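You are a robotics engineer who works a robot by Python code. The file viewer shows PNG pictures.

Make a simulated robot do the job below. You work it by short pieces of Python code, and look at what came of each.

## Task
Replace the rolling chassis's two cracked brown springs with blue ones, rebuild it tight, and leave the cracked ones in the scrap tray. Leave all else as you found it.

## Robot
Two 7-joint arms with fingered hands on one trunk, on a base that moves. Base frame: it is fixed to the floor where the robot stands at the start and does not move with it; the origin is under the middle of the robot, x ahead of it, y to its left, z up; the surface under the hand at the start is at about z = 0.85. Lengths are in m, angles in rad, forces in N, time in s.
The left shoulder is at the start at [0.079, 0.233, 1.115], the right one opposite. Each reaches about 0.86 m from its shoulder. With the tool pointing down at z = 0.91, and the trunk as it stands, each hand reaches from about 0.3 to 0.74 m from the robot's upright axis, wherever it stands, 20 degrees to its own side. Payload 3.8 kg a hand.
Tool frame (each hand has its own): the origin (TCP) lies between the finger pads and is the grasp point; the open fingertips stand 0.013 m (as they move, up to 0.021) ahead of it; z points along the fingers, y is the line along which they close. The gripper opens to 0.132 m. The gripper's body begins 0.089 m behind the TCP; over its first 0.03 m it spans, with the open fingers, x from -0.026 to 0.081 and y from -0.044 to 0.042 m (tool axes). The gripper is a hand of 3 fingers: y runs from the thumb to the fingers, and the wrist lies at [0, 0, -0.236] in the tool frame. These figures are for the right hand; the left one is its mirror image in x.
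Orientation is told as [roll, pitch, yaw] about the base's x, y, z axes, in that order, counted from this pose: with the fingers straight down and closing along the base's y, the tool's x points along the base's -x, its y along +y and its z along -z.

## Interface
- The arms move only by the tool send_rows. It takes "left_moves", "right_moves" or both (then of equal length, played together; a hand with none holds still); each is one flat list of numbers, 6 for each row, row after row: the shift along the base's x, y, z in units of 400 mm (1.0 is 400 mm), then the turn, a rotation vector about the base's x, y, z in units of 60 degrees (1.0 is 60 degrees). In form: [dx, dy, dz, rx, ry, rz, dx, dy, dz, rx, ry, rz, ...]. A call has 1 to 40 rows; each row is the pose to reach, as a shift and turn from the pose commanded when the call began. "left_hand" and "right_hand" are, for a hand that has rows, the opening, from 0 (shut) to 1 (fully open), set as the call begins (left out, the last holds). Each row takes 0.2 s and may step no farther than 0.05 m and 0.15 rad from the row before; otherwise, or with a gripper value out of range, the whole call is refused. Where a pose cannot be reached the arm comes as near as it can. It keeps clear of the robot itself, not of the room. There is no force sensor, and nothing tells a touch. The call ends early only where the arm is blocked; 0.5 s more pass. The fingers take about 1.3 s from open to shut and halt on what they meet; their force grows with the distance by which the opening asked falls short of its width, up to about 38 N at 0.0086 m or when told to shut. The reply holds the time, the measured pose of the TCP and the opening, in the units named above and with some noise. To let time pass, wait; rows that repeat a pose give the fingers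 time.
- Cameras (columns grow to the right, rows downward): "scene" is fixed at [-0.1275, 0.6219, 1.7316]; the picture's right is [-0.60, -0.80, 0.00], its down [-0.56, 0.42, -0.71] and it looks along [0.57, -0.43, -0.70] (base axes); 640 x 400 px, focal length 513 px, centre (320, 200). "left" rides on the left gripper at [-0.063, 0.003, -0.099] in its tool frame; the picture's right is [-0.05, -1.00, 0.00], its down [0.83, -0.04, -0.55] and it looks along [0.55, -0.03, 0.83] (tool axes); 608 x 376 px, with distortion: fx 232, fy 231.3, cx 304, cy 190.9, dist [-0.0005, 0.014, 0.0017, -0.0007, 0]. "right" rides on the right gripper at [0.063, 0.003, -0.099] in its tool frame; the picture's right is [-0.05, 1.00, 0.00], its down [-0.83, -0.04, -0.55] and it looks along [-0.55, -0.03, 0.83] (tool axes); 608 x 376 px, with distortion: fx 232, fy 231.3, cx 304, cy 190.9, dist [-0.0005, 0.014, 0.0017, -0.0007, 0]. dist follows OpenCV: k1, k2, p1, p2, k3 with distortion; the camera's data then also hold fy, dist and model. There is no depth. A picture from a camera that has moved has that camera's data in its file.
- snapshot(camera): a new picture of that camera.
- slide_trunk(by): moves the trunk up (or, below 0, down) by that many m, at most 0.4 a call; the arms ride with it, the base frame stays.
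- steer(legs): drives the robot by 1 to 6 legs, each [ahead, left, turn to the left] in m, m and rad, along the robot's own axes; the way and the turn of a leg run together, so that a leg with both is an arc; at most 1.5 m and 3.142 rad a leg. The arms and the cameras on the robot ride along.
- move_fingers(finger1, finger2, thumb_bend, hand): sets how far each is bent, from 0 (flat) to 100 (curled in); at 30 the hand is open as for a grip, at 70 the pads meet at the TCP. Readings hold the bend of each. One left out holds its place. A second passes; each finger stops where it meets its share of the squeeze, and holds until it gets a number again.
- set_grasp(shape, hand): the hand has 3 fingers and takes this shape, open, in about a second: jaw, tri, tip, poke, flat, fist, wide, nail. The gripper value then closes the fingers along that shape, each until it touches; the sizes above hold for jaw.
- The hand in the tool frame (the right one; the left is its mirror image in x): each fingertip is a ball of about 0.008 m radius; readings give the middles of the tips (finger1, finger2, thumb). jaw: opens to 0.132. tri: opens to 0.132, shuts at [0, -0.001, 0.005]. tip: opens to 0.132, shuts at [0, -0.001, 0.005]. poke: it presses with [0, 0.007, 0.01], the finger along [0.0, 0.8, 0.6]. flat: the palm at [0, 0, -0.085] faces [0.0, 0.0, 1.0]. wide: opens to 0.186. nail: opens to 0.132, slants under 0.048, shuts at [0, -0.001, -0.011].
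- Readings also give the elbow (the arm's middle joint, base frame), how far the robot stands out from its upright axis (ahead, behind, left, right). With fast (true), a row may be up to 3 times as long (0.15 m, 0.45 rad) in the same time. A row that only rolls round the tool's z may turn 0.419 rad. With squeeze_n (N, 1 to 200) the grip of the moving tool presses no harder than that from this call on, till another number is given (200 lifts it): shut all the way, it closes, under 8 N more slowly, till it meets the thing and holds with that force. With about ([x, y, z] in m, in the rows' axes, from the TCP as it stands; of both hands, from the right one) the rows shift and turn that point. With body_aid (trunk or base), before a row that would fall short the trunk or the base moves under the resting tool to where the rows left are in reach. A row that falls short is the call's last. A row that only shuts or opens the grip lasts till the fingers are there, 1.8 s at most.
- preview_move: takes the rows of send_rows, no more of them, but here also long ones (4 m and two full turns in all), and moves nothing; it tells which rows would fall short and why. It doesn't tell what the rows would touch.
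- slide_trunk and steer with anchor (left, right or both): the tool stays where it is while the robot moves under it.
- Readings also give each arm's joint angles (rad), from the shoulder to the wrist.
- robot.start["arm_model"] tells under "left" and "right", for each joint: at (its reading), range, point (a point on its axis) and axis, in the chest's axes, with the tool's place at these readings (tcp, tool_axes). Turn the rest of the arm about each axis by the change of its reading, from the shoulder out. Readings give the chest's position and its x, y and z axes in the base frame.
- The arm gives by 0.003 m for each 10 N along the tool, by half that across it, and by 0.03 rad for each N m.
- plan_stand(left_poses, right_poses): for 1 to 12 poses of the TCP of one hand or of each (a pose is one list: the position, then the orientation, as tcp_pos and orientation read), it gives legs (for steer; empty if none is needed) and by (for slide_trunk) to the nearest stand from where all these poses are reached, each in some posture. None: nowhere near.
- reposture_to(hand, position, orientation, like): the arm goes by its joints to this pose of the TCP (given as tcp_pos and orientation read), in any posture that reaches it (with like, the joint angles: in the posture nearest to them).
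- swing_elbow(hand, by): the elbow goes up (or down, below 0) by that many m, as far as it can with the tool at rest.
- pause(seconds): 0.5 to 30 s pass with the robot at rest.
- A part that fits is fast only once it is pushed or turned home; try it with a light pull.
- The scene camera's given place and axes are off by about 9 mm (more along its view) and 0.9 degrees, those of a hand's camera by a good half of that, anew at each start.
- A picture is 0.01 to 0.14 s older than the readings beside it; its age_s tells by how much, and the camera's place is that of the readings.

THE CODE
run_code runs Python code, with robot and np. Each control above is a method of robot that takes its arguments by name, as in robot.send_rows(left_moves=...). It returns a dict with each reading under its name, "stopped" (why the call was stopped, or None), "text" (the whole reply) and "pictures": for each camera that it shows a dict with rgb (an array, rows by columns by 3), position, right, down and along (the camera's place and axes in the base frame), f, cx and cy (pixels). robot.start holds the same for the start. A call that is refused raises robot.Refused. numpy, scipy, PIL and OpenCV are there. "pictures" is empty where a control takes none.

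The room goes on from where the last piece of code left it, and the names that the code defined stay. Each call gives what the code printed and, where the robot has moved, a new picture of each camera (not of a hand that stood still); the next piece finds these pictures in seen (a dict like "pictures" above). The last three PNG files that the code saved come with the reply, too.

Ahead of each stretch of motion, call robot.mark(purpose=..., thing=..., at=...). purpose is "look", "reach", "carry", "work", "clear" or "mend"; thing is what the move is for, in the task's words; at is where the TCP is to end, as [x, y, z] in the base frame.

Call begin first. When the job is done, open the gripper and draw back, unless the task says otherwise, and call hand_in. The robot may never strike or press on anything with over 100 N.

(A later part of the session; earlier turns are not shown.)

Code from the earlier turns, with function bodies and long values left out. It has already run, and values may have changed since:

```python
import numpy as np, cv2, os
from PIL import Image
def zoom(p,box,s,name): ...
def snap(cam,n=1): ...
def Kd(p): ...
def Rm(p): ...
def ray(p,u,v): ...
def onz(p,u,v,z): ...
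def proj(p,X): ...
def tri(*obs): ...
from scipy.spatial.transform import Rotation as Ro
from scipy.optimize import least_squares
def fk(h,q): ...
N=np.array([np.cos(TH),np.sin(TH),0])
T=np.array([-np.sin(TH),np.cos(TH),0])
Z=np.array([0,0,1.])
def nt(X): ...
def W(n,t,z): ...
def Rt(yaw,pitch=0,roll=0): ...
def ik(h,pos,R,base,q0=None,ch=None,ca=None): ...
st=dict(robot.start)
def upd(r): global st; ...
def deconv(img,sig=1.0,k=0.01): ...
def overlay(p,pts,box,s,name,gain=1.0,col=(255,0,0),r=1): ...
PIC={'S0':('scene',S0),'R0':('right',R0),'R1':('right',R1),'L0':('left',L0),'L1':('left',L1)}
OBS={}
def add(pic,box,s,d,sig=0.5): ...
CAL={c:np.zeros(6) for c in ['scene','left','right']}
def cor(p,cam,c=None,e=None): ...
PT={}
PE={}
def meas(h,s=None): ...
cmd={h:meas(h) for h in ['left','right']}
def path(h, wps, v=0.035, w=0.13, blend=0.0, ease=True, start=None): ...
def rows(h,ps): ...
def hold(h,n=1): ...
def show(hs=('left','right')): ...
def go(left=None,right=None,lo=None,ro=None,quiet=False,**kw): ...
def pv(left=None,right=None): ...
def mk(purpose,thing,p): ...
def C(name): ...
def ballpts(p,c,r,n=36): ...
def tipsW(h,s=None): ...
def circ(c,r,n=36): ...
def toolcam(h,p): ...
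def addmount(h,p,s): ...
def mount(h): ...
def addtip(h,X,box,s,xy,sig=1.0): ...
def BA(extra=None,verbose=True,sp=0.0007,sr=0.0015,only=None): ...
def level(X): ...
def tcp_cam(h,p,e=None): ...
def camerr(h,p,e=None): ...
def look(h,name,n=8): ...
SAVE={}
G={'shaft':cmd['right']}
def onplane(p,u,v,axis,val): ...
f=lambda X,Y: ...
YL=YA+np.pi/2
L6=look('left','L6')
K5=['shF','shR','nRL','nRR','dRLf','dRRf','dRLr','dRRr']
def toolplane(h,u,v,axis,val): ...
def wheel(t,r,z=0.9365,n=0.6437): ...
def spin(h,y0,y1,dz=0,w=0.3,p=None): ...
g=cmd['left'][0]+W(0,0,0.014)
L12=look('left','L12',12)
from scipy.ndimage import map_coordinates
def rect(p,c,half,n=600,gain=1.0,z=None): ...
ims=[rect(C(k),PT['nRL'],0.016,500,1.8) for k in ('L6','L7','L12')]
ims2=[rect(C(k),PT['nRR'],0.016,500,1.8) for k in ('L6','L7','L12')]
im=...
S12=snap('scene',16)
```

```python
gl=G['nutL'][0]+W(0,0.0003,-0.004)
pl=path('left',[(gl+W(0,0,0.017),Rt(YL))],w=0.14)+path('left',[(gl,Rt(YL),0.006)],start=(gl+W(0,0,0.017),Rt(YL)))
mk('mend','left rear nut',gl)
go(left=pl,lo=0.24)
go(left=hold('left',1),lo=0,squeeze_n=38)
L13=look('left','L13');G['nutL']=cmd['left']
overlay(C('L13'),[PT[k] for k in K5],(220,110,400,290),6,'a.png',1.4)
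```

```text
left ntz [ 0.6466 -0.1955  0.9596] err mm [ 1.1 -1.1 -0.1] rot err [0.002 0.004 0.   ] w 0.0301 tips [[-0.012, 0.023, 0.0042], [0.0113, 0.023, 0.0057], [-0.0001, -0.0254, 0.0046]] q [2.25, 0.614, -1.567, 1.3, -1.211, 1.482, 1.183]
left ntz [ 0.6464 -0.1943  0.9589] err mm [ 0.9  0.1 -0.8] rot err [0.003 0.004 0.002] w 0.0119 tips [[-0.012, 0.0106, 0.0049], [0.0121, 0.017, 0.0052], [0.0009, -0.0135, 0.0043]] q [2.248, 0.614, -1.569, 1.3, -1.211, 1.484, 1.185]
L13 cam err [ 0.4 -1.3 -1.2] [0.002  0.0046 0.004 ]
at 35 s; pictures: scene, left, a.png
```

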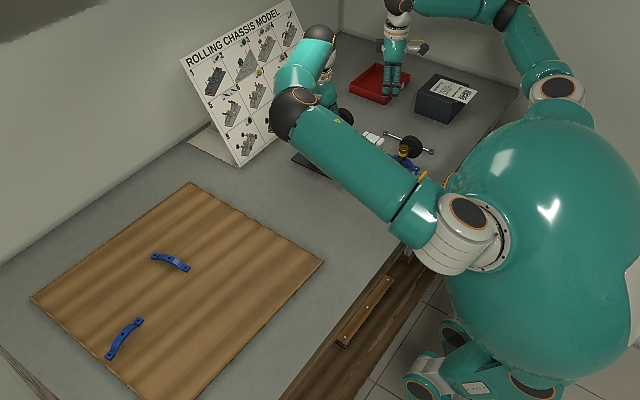

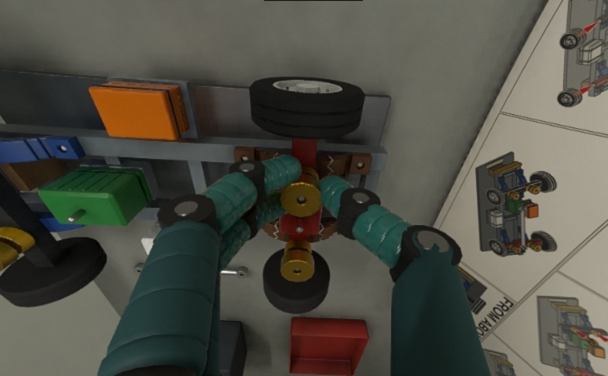

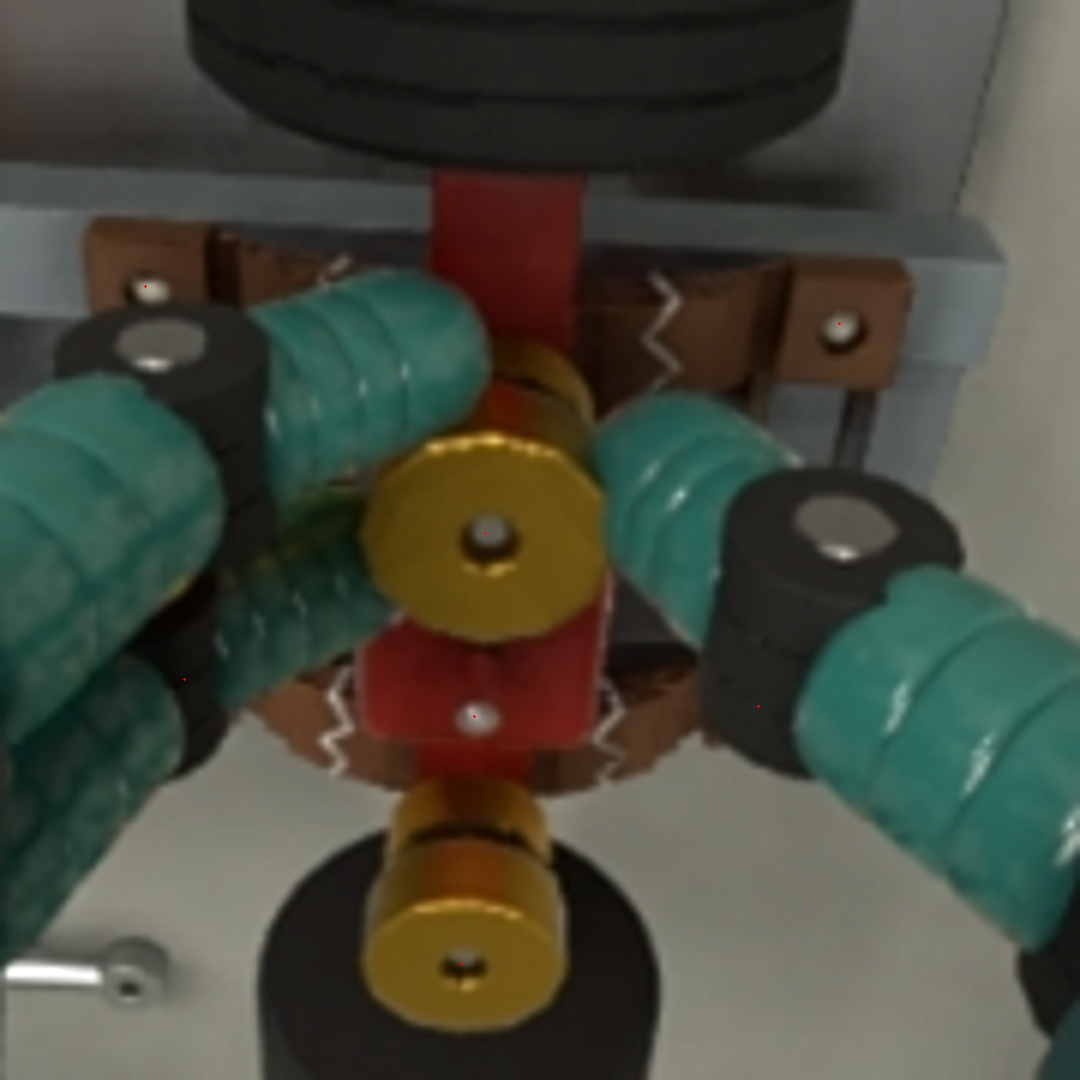

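```python
g=cmd['left'][0]+W(0,-0.0015,0.011)
mk('work','left rear nut',g)
go(left=path('left',[(g-W(0,0,0.008),None,0.004),(g,None,0.004)]))
L14=look('left','L14')
overlay(C('L14'),[PT[k] for k in K5],(220,110,400,290),6,'a.png',1.4)
```

```text
left ntz [ 0.6473 -0.199   0.9705] err mm [ 1.8 -3.2 -0.2] rot err [-0.003 -0.     0.001] w 0.0084 tips [[-0.0111, -0.0072, -0.0034], [0.0116, 0.0128, 0.005], [-0.0005, -0.0067, -0.0002]] q [2.264, 0.611, -1.559, 1.283, -1.203, 1.496, 1.182]
L14 cam err [ 2.2 -4.1 -0.2] [-0.0024 -0.0017  0.0047]
at 36 s; pictures: scene, left, a.png
```

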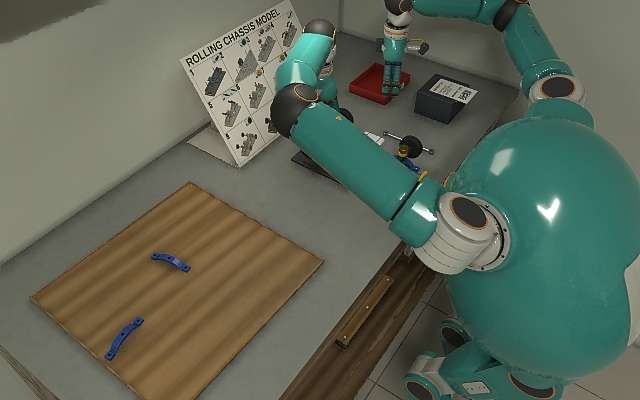

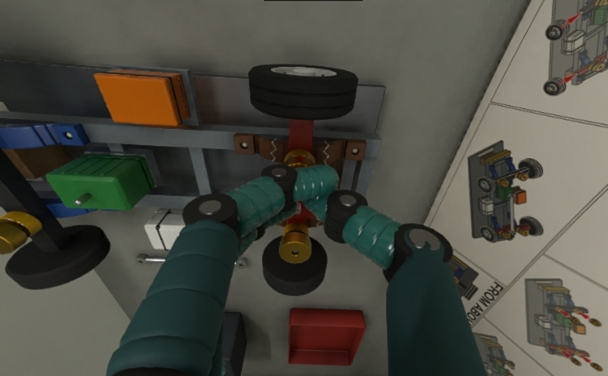

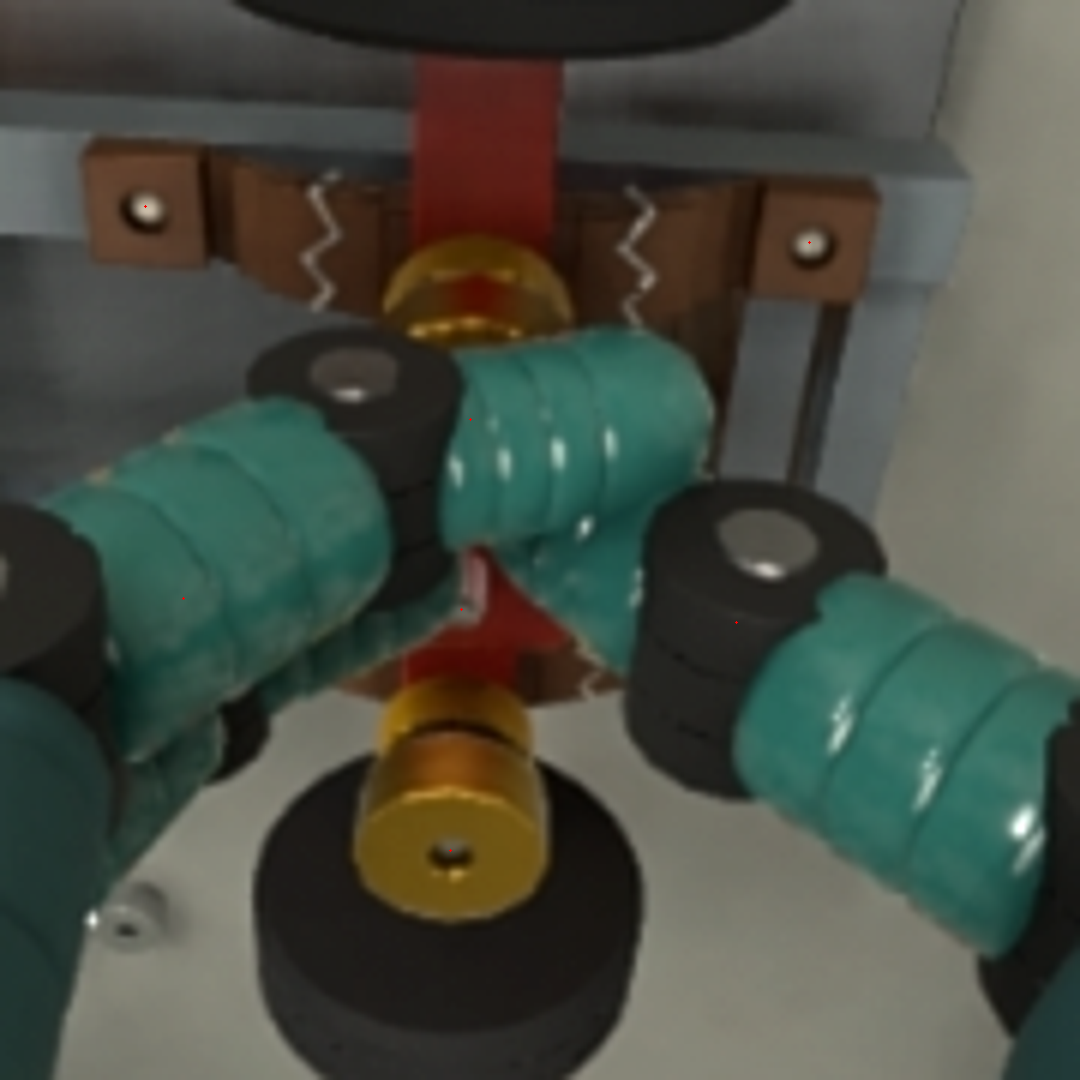

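```python
add('L13',(220,110),6,dict(nRR=(464,966),dRLr=(843,329),shR=(477,717)),0.3)
add('L8',(220,110),6,dict(nRL=(497,493),nRR=(473,921),dRLr=(842,293),dRLf=(158,261),shR=(484,675)),0.3)
add('L10',(220,110),6,dict(nRL=(501,492),nRR=(475,918),dRLr=(843,294),dRLf=(161,262),shR=(489,673)),0.3)
add('L13',(220,110),6,dict(dRLf=(149,292)),0.6)
BA(level,False)
ims=[rect(C(k),PT['nRL'],0.013,500,2.0) for k in ('L8','L10','L13')]
ims2=[rect(C(k),PT['nRL'],0.005,500,2.0) for k in ('L8','L10','L13')]
ims3=[rect(C(k),PT['nRL'],0.005,500,2.0) for k in ('L6','L7','L12')]
Image.fromarray(np.vstack([np.hstack(ims),np.hstack(ims2),np.hstack(ims3)])).save('a.png')
```

```text
at 36 s; pictures: a.png
```

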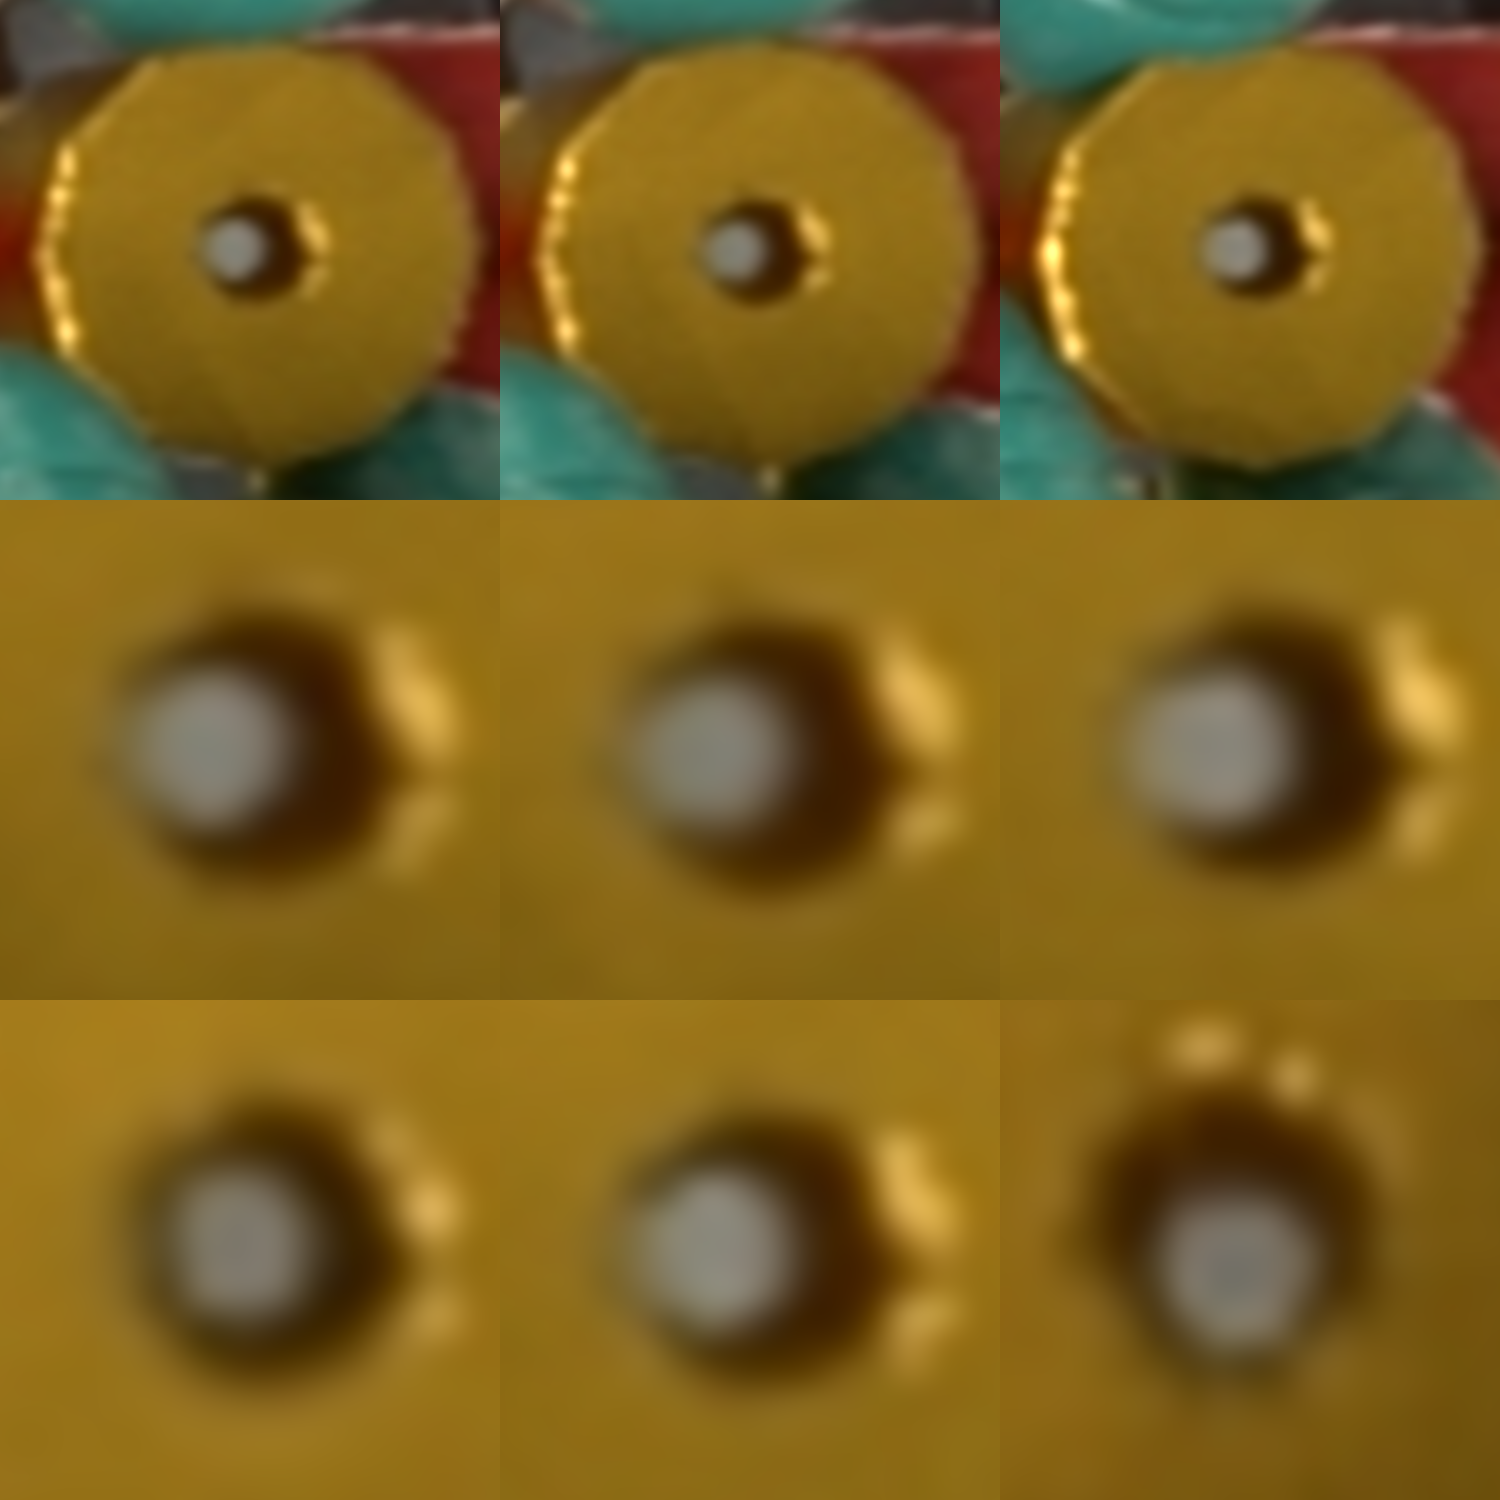

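```python
def track(new,ref,keys,half=0.006,srch=0.004,sig=0.25,minc=0.8):
    a=C(ref);b=C(new);res=0.0002;out={}
    for k in keys:
        n1=int(2*half/res)+1;n2=int(2*(half+srch)/res)+1
        uv=proj(b,PT[k])[0]
        if not(5<uv[0]<603 and 5<uv[1]<371): continue
        t=rect(a,PT[k],half,n1).astype(np.float32);s=rect(b,PT[k],half+srch,n2).astype(np.float32)
        m=cv2.matchTemplate(s,t,cv2.TM_CCOEFF_NORMED);j,i=np.unravel_index(m.argmax(),m.shape)
        out[k]=round(float(m.max()),2)
        if m.max()<minc or min(i,j)==0 or max(i,j)==m.shape[0]-1: continue
        di=(m[j,i-1]-m[j,i+1])/(2*(m[j,i-1]-2*m[j,i]+m[j,i+1]));dj=(m[j-1,i]-m[j+1,i])/(2*(m[j-1,i]-2*m[j,i]+m[j+1,i]))
        c0=(m.shape[0]-1)/2;X=PT[k]-(j+dj-c0)*res*N-(i+di-c0)*res*T
        OBS[(new,k)]=(*proj(b,X)[0],sig)
    return out
def pnp(name,quiet=False):
    h,p=PIC[name];ks=[k for a,k in OBS if a==name and k in PT];o=np.array([OBS[(name,k)] for k in ks]);X=[PT[k] for k in ks]
    f=lambda e:np.r_[((proj(cor(p,h,None,e),X)-o[:,:2])/o[:,2:]).ravel(),e/np.r_[[.0007]*3,[.0015]*3]]
    s=least_squares(f,np.zeros(6),x_scale=0.001,loss='soft_l1');PE[name]=s.x
    P_,R_=tcp_cam(h,p,s.x);c=SAVE[name][0][h]
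    if not quiet: print(name,'tcp',nt(P_),'err mm',np.round(nt(P_-c[0])*1e3,2),'rot',np.round(nt(Ro.from_matrix(R_@c[1].T).as_rotvec()),4),'n',len(ks),'res',np.round(np.abs(s.fun[:-6]).max()*o[0,2],2))
    return P_,R_
def intool(name,X):
    h,p=PIC[name];P_,R_=tcp_cam(h,p,PE.get(name));return (np.array(X)-P_)@R_
KT=['nRR','dRLf','dRLr','dRRf','dRRr','oRR','oRL','oFR','oFL','dFLr','pRL']
for k in ['L8','L9','L10','L13','L14']:
    print(track(k,'L7',KT));pnp(k);print('   nut in tool',intool(k,PT['nRL']))
gl=G['nutL'][0]+W(-0.0003,-0.0016,-0.002)
mk('mend','left rear nut',gl)
top=gl+W(0,0,0.013)
go(left=[(top,Rt(YL))]*3+path('left',[(gl,Rt(YL),0.005)],start=(top,Rt(YL))),lo=0.24)
L15=look('left','L15');print(track('L15','L7',KT));pnp('L15');print('   nut in tool',intool('L15',PT['nRL']))
overlay(C('L15'),[PT[k] for k in K5],(220,110,400,290),6,'a.png',1.4)
```

```text
{'nRR': 0.99, 'dRLf': 0.29, 'dRLr': 0.93, 'dRRf': 0.11, 'dRRr': 0.19, 'oRR': 1.0, 'oRL': 0.99, 'oFR': 1.0, 'oFL': 1.0, 'dFLr': 0.98, 'pRL': 0.99}
L8 tcp [ 0.6451 -0.1971  0.9629] err mm [-0.44 -2.44 -0.88] rot [-0.0001  0.0006  0.0012] n 11 res 0.2
   nut in tool [0.0001 0.0014 0.0001]
{'nRR': 0.96, 'dRLf': 0.3, 'dRLr': 0.94, 'dRRf': 0.03, 'dRRr': 0.26, 'oRR': 0.99, 'oRL': 0.99, 'oFR': 0.99, 'oFL': 0.98, 'dFLr': 0.97, 'pRL': 0.98}
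L9 tcp [ 0.6452 -0.1973  0.9707] err mm [-0.37 -2.67 -0.01] rot [-0.0024 -0.0012  0.0008] n 8 res 0.19
   nut in tool [-0.0001  0.0015  0.0079]
{'nRR': 0.96, 'dRLf': 0.31, 'dRLr': 0.96, 'dRRf': 0.1, 'dRRr': 0.15, 'oRR': 0.99, 'oRL': 0.99, 'oFR': 1.0, 'oFL': 0.99, 'dFLr': 0.98, 'pRL': 0.99}
L10 tcp [ 0.6448 -0.1967  0.9636] err mm [ 1.02 -2.36 -0.68] rot [ 0.0003 -0.0005  0.0014] n 11 res 0.25
   nut in tool [0.0005 0.0011 0.0007]
{'nRR': 0.97, 'dRLf': 0.43, 'dRLr': 0.94, 'dRRf': 0.19, 'dRRr': 0.11, 'oRR': 0.99, 'oRL': 0.98, 'oFR': 0.99, 'oFL': 0.98, 'dFLr': 0.98, 'pRL': 0.98}
L13 tcp [ 0.6456 -0.195   0.9586] err mm [ 0.05 -0.65 -1.09] rot [0.0029 0.0055 0.0065] n 10 res 0.32
   nut in tool [ 0.0022  0.0019 -0.0042]
{'nRR': 0.98, 'dRLf': 0.24, 'dRLr': 0.92, 'dRRf': 0.22, 'dRRr': 0.23, 'oRR': 0.99, 'oRL': 0.98, 'oFR': 0.99, 'oFL': 0.96, 'dFLr': 0.98, 'pRL': 0.98}
L14 tcp [ 0.6477 -0.1998  0.97  ] err mm [ 2.17 -3.93 -0.73] rot [-0.0026 -0.0008  0.0064] n 8 res 0.37
   nut in tool [-0.0026  0.004   0.0072]
left ntz [ 0.6446 -0.196   0.9572] err mm [-0.7 -0.1 -0.5] rot err [0.002 0.003 0.001] w 0.0308 tips [[-0.0117, 0.0235, 0.0047], [0.0122, 0.024, 0.0049], [-0.0004, -0.0251, 0.0046]] q [2.248, 0.611, -1.566, 1.306, -1.215, 1.48, 1.192]
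L15 cam err [ 0.1 -1.9 -1.1] [0.0027 0.0045 0.0029]
{'nRR': 0.96, 'dRLf': 0.63, 'dRLr': 0.94, 'dRRf': 0.31, 'dRRr': 0.77, 'oRR': 0.99, 'oRL': 0.99, 'oFR': 0.99, 'oFL': 0.99, 'dFLr': 0.95, 'pRL': 0.99}
L15 tcp [ 0.6442 -0.198   0.9576] err mm [-1.   -2.04 -0.14] rot [0.0026 0.0054 0.0036] n 8 res 0.31
   nut in tool [-0.0008  0.0005 -0.0052]
at 38 s; pictures: scene, left, a.png
```

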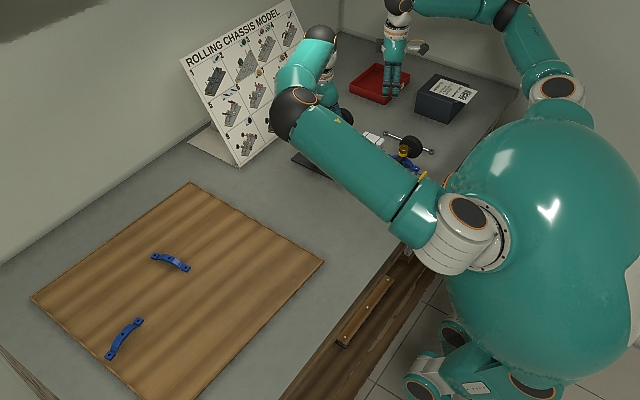

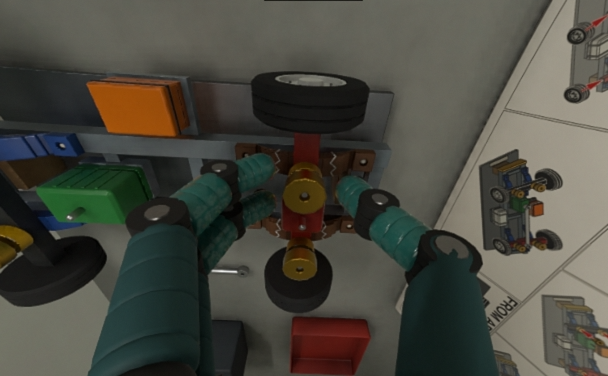

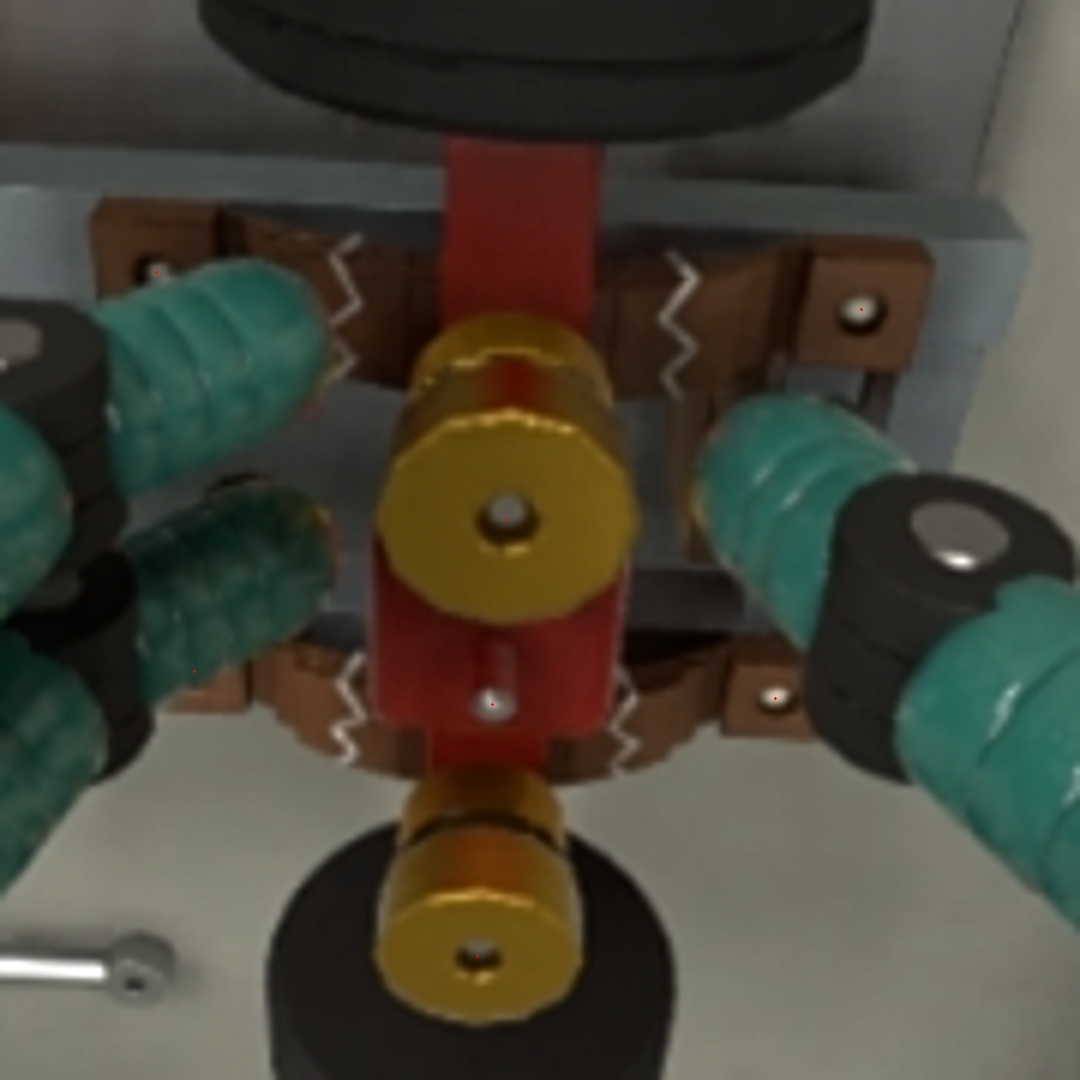

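```python
g=cmd['left'][0]+W(0.001,0,-0.0005)
go(left=[(g,Rt(YL))]*5,lo=0.065,squeeze_n=200)
L16=look('left','L16');track('L16','L7',KT);pnp('L16');print('   nut in tool',intool('L16',PT['nRL']))
G['nutL']=cmd['left']
overlay(C('L16'),[PT[k] for k in K5],(220,110,400,290),6,'a.png',1.4)
f1,f2,th=st['left_fingertips']
if abs(f1[1]-f2[1])<0.004:
    g=g+W(0,0,0.005);mk('work','left rear nut',g)
    go(left=path('left',[(g,None,0.0026)]))
    L17=look('left','L17');track('L17','L7',KT);pnp('L17');print('   nut in tool',intool('L17',PT['nRL']))
    overlay(C('L17'),[PT[k] for k in K5],(220,110,400,290),6,'b.png',1.4)
```

```text
left ntz [ 0.6475 -0.196   0.9564] err mm [ 1.3 -0.  -0.8] rot err [-0.     0.003  0.006] w 0.0149 tips [[-0.0116, 0.0129, 0.0039], [0.0123, 0.0155, 0.0042], [-0.0003, -0.0149, 0.0036]] q [2.244, 0.611, -1.567, 1.3, -1.215, 1.48, 1.192]
L16 cam err [ 0.2  0.2 -1.9] [0.0013 0.0037 0.0063]
L16 tcp [ 0.6459 -0.197   0.9564] err mm [-0.31 -1.   -0.88] rot [0.0014 0.0049 0.0082] n 8 res 0.32
   nut in tool [ 0.0002  0.0023 -0.0064]
left ntz [ 0.6455 -0.1969  0.9574] err mm [-0.7 -1.  -4.8] rot err [0.007 0.007 0.003] w 0.0149 tips [[-0.0116, 0.0129, 0.0039], [0.0122, 0.0154, 0.0052], [-0.0003, -0.0149, 0.0036]] q [2.248, 0.607, -1.566, 1.293, -1.211, 1.487, 1.189]
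L17 cam err [-1.  -0.5 -4.5] [0.0048 0.0089 0.0056]
L17 tcp [ 0.646  -0.1971  0.9572] err mm [-0.24 -1.13 -4.99] rot [0.0048 0.0085 0.0069] n 8 res 0.25
   nut in tool [ 0.0001  0.0023 -0.0055]
at 40 s; pictures: scene, left, a.png, b.png
```

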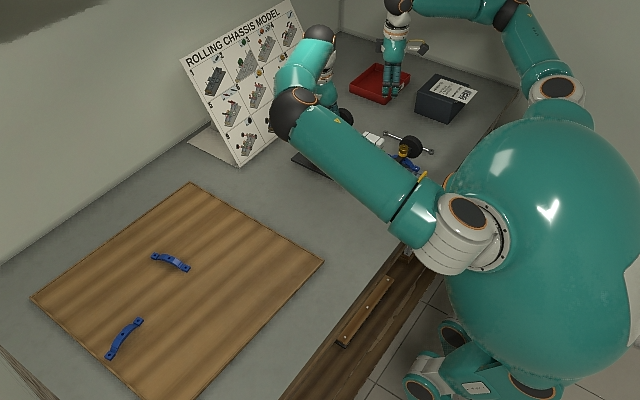

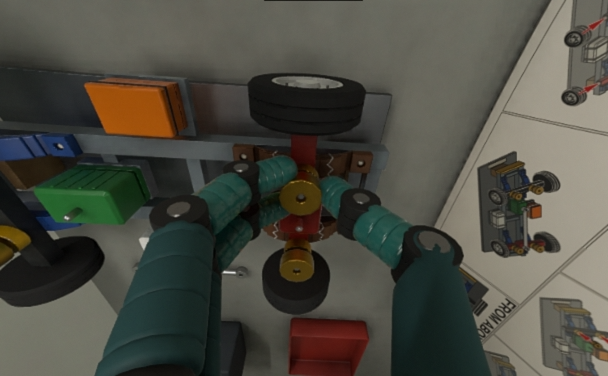

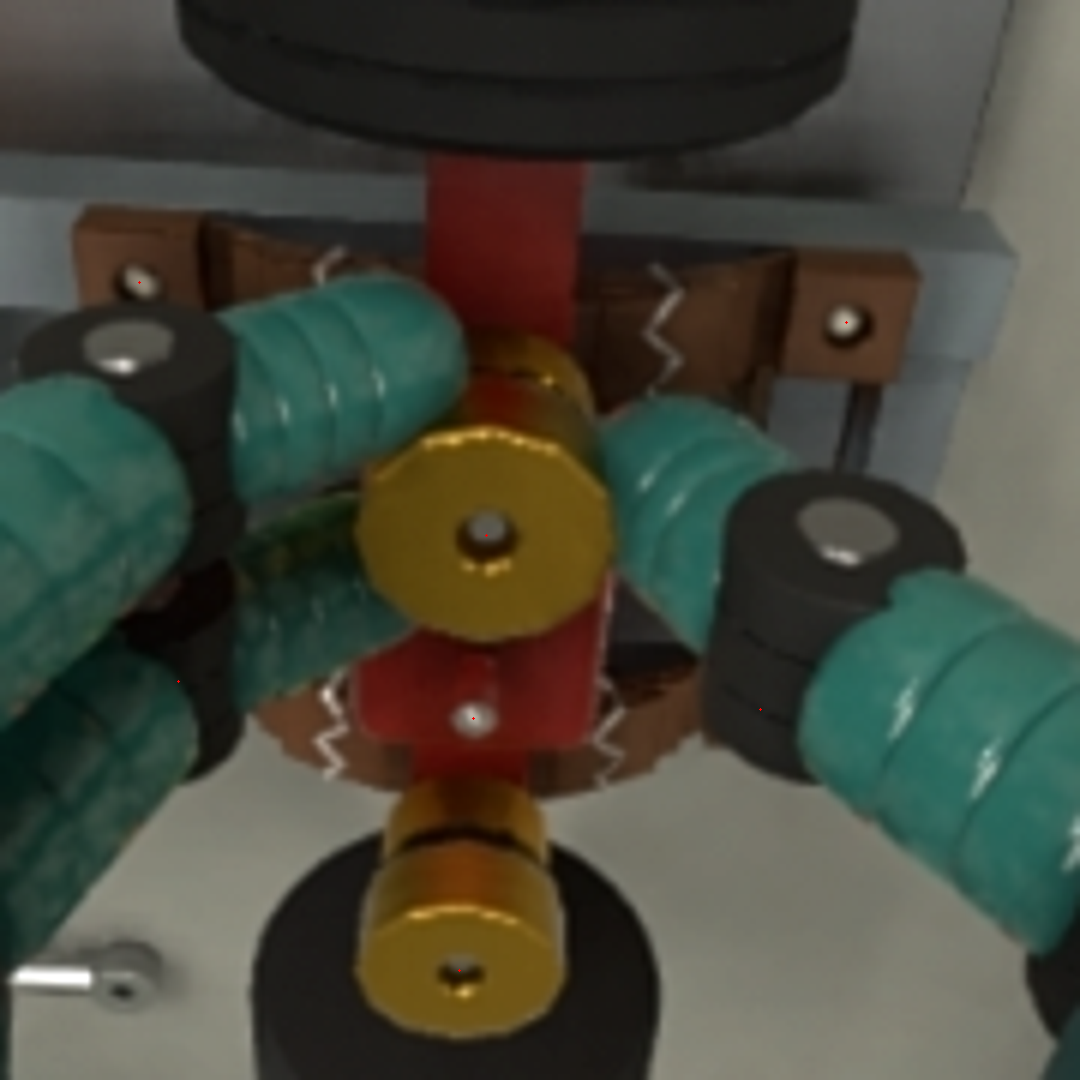

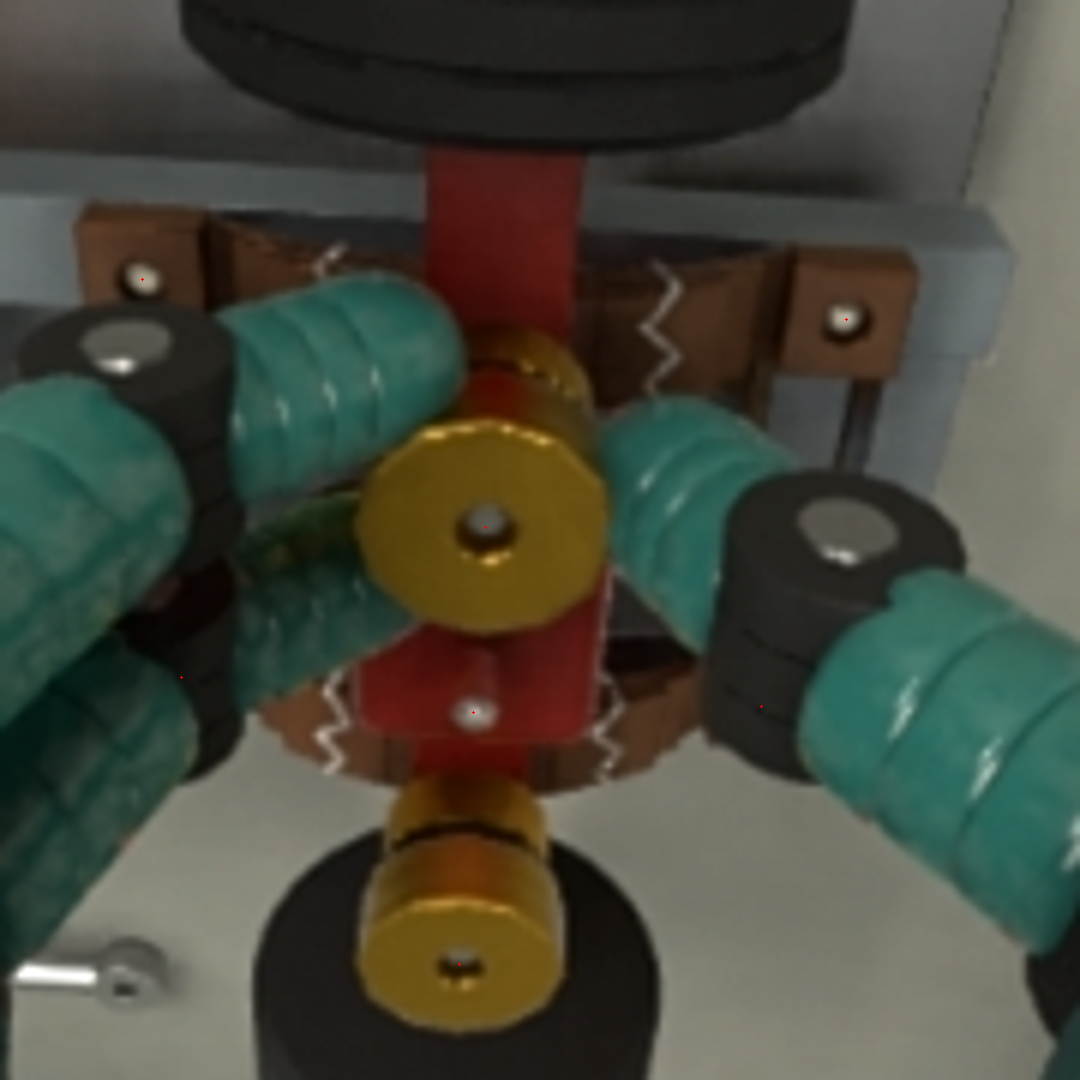

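```python
g=cmd['left'][0]+W(0,0,0.004)
go(left=path('left',[(g,None,0.0021)]))
L18=look('left','L18');track('L18','L7',KT);pnp('L18');print('   nut in tool',intool('L18',PT['nRL']))
overlay(C('L18'),[PT[k] for k in K5],(220,110,400,290),6,'b.png',1.4)
```

```text
left ntz [ 0.6463 -0.1972  0.961 ] err mm [ 0.1 -1.2 -5.2] rot err [0.004 0.005 0.004] w 0.0145 tips [[-0.0116, 0.0129, 0.0039], [0.0122, 0.0154, 0.0052], [0.0004, -0.0138, 0.0034]] q [2.251, 0.611, -1.564, 1.295, -1.21, 1.491, 1.187]
L18 cam err [-0.4 -0.6 -6.8] [0.0027 0.0066 0.0042]
L18 tcp [ 0.6463 -0.1966  0.9603] err mm [ 0.11 -0.65 -5.89] rot [0.0025 0.0074 0.0067] n 8 res 0.24
   nut in tool [ 0.0006  0.0027 -0.0024]
at 41 s; pictures: scene, left, b.png
```

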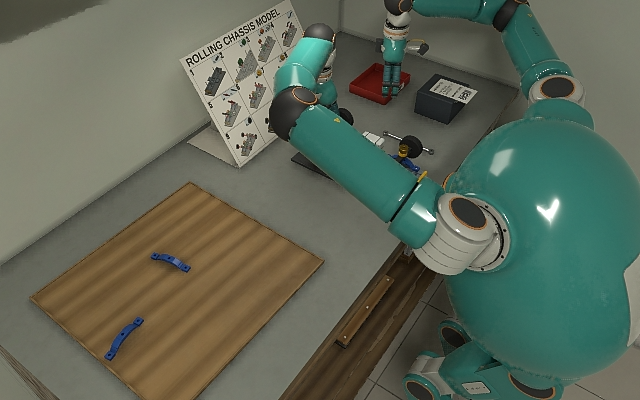

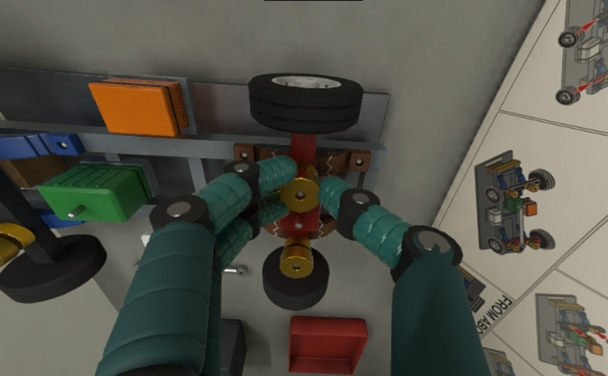

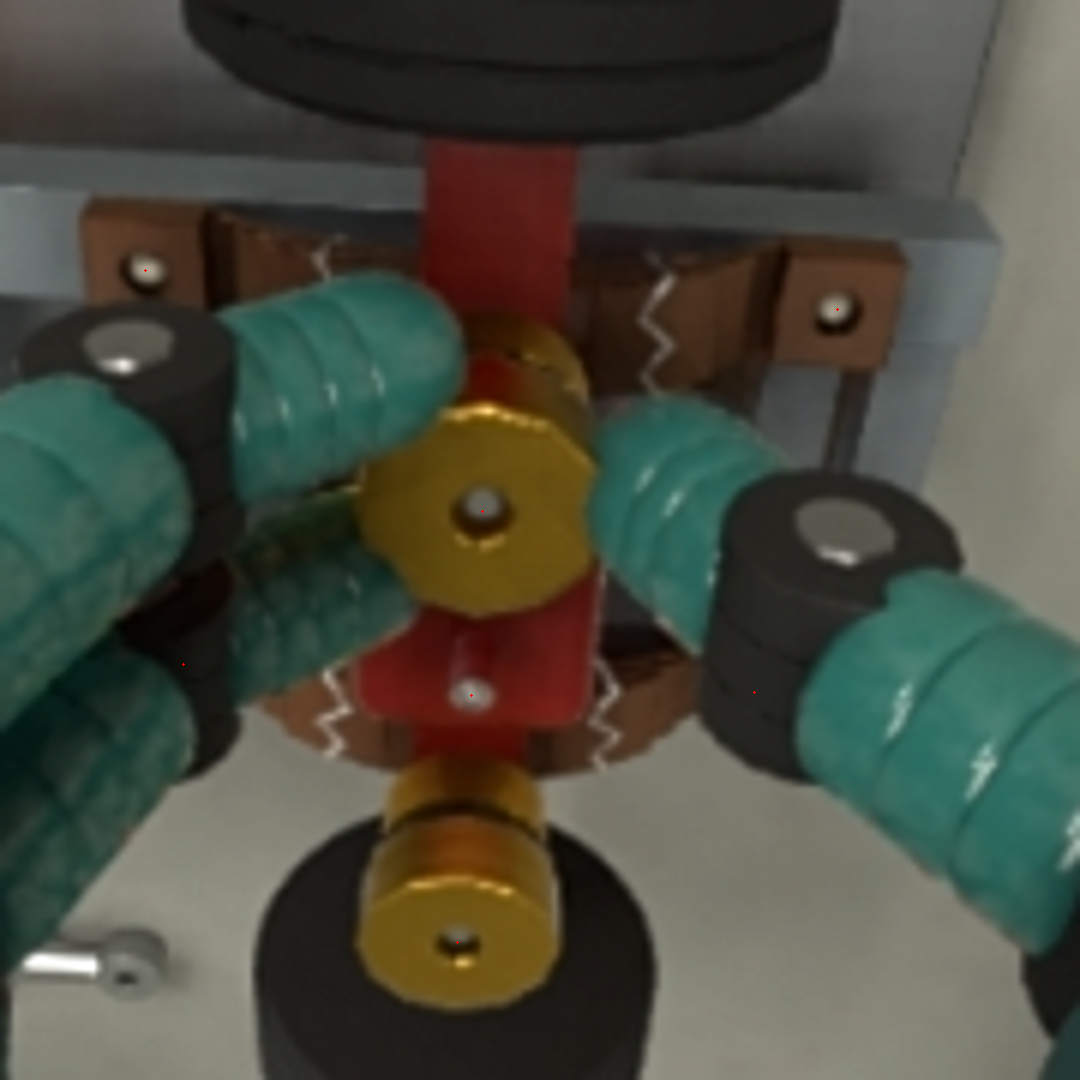

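```python
g=cmd['left'][0]+W(0,-0.001,-0.0055)
go(left=[(g,Rt(YL))]*3,lo=0.035)
L19=look('left','L19');track('L19','L7',KT);pnp('L19');o=intool('L19',PT['nRL']);print('   nut in tool',o)
def spin_ax(h,y0,y1,o,dz=0,w=0.14,p=None):
    p=cmd[h][0] if p is None else p;o=np.array([o[0],o[1],0]);ax=p+Rt(y0)@o;n=int(np.ceil(abs(y1-y0)/w-1e-6))
    return [(ax-Rt(y0+(y1-y0)*i/n)@o+Z*dz*i/n,Rt(y0+(y1-y0)*i/n)) for i in range(1,n+1)]
go(left=spin_ax('left',YL,YL+0.26,[0.0,0.0025],w=0.065))
L20=look('left','L20');track('L20','L7',KT);pnp('L20');print('   nut in tool',intool('L20',PT['nRL']))
overlay(C('L20'),[PT[k] for k in K5],(220,110,400,290),6,'b.png',1.4)
Image.fromarray(np.hstack([rect(C(k),PT['nRL'],0.013,500,2.0) for k in ('L15','L19','L20')])).save('a.png')
```

```text
left ntz [ 0.6472 -0.196   0.9591] err mm [ 0.9  1.  -1.6] rot err [0.002 0.003 0.006] w 0.0145 tips [[-0.0116, 0.0129, 0.0039], [0.0122, 0.0154, 0.0052], [0.0004, -0.0138, 0.0034]] q [2.25, 0.609, -1.564, 1.295, -1.215, 1.487, 1.192]
L19 cam err [ 0.4 -0.  -1.3] [0.0015 0.0026 0.0082]
L19 tcp [ 0.6467 -0.1967  0.9597] err mm [ 0.44  0.25 -1.02] rot [0.0016 0.0031 0.0103] n 8 res 0.37
   nut in tool [ 0.0005  0.003  -0.0031]
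left ntz [ 0.6467 -0.1938  0.9613] err mm [0.5 2.5 0.6] rot err [ 0.002  0.003 -0.013] w 0.0145 tips [[-0.012, 0.0114, 0.0035], [0.0116, 0.0156, 0.0054], [-0.0004, -0.0128, 0.0031]] q [2.26, 0.614, -1.585, 1.3, -1.199, 1.475, 1.429]
L20 cam err [ 1.   1.9 -0.6] [ 0.003   0.0045 -0.0101]
L20 tcp [ 0.6465 -0.195   0.9598] err mm [ 0.39  1.29 -0.95] rot [ 0.003   0.0048 -0.0167] n 9 res 0.73
   nut in tool [ 0.0014  0.0033 -0.003 ]
at 43 s; pictures: scene, left, b.png, a.png
```

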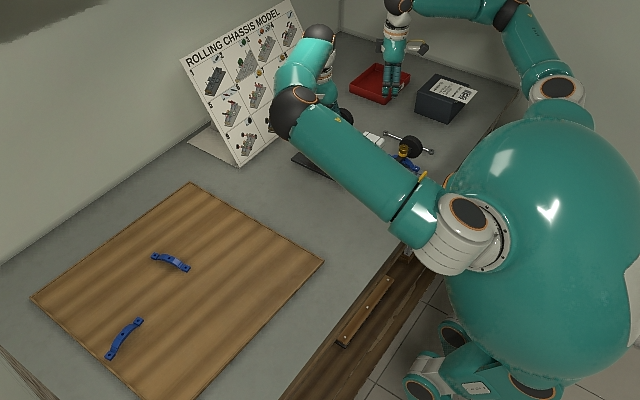

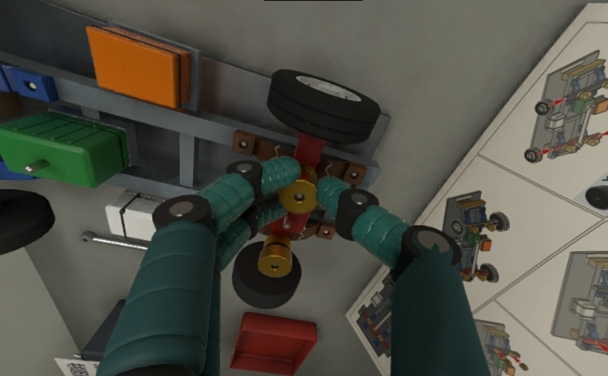

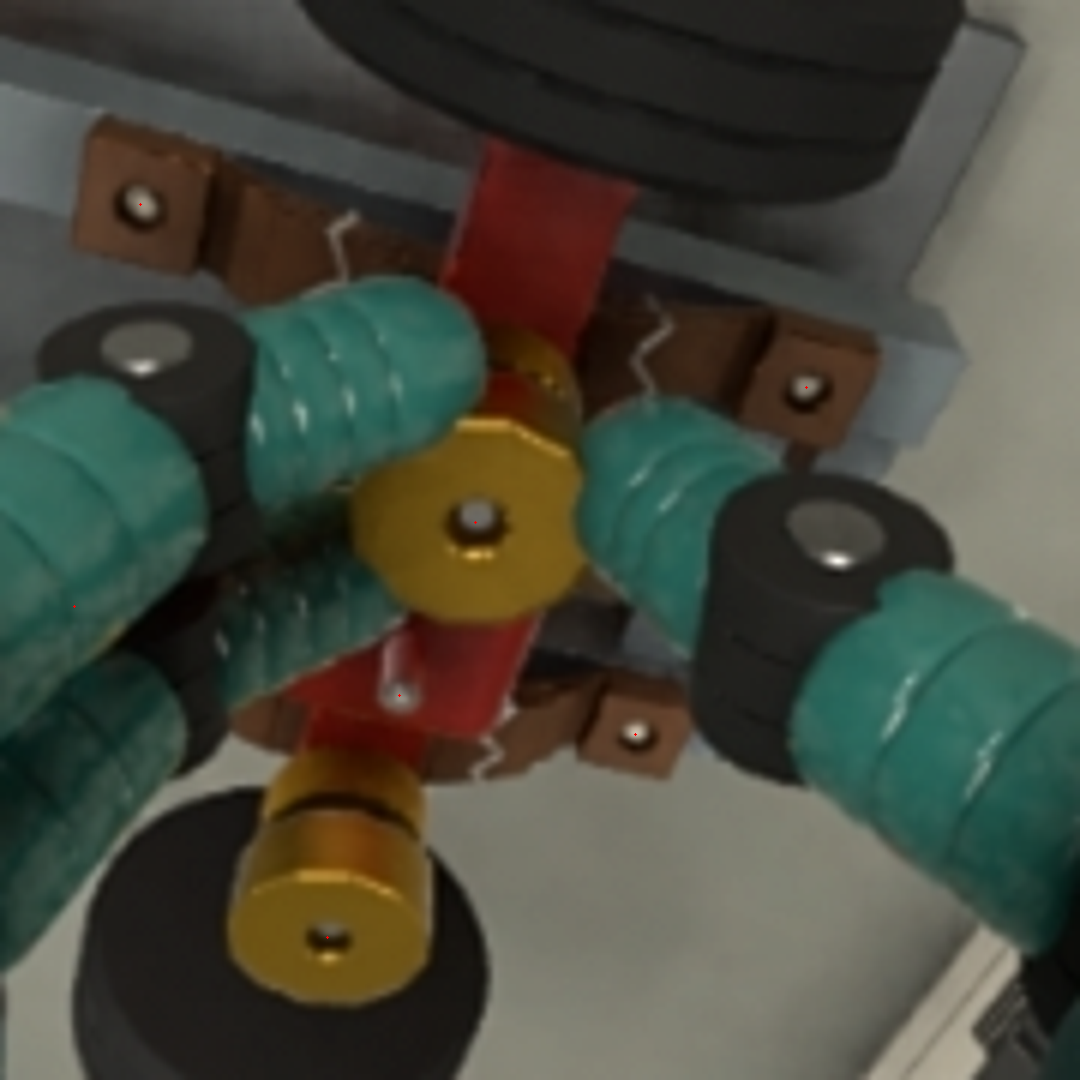

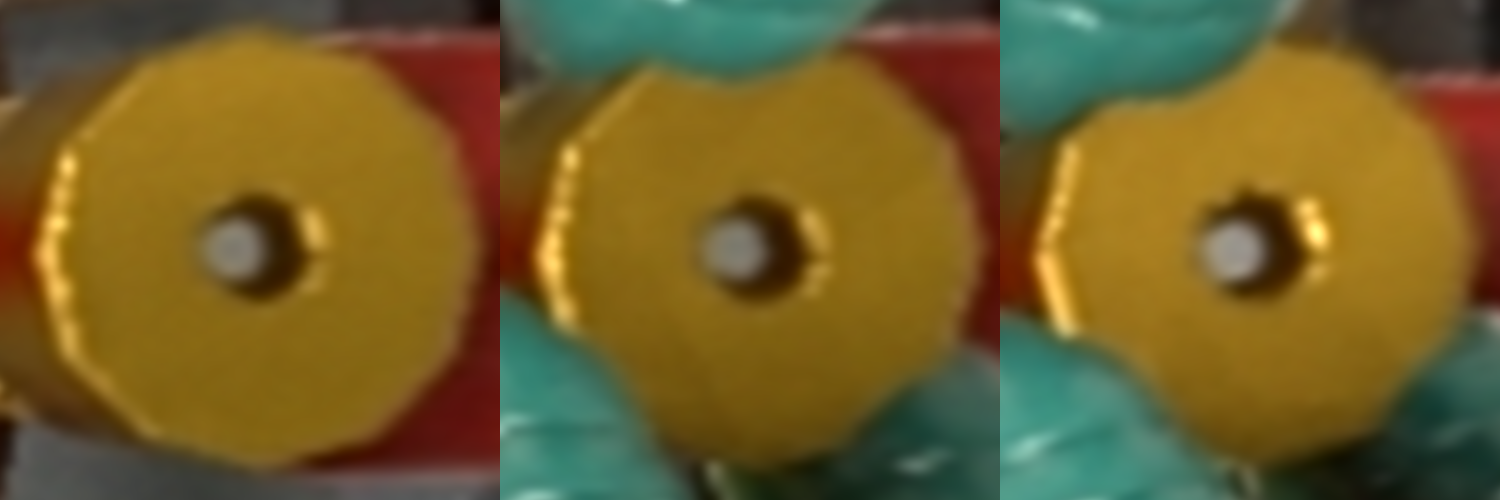

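```python
gl=G['nutL'][0]+W(0.0,-0.0003,-0.0042)
mk('mend','left rear nut',gl)
go(left=hold('left',1)+path('left',[(gl+W(0,0,0.003),Rt(YL)),(gl,Rt(YL),0.003)]),lo=0.2)
L21=look('left','L21');track('L21','L7',KT);pnp('L21');o=intool('L21',PT['nRL']);print('   nut in tool',o)
overlay(C('L21'),[PT[k] for k in K5],(220,110,400,290),6,'a.png',1.4)
```

```text
left ntz [ 0.6468 -0.1965  0.9534] err mm [ 0.6 -0.2  0.4] rot err [-0.001 -0.001  0.   ] w 0.0251 tips [[-0.0116, 0.0172, 0.0031], [0.0123, 0.0209, 0.0045], [0.0001, -0.019, 0.0032]] q [2.234, 0.611, -1.56, 1.306, -1.229, 1.473, 1.192]
L21 cam err [ 0.1 -2.4 -1.7] [-0.0016  0.0008  0.0023]
L21 tcp [ 0.6463 -0.1976  0.953 ] err mm [ 0.07 -1.38 -0.01] rot [-0.0012  0.001   0.0027] n 8 res 0.29
   nut in tool [-0.0004  0.0026 -0.0098]
at 45 s; pictures: scene, left, a.png
```

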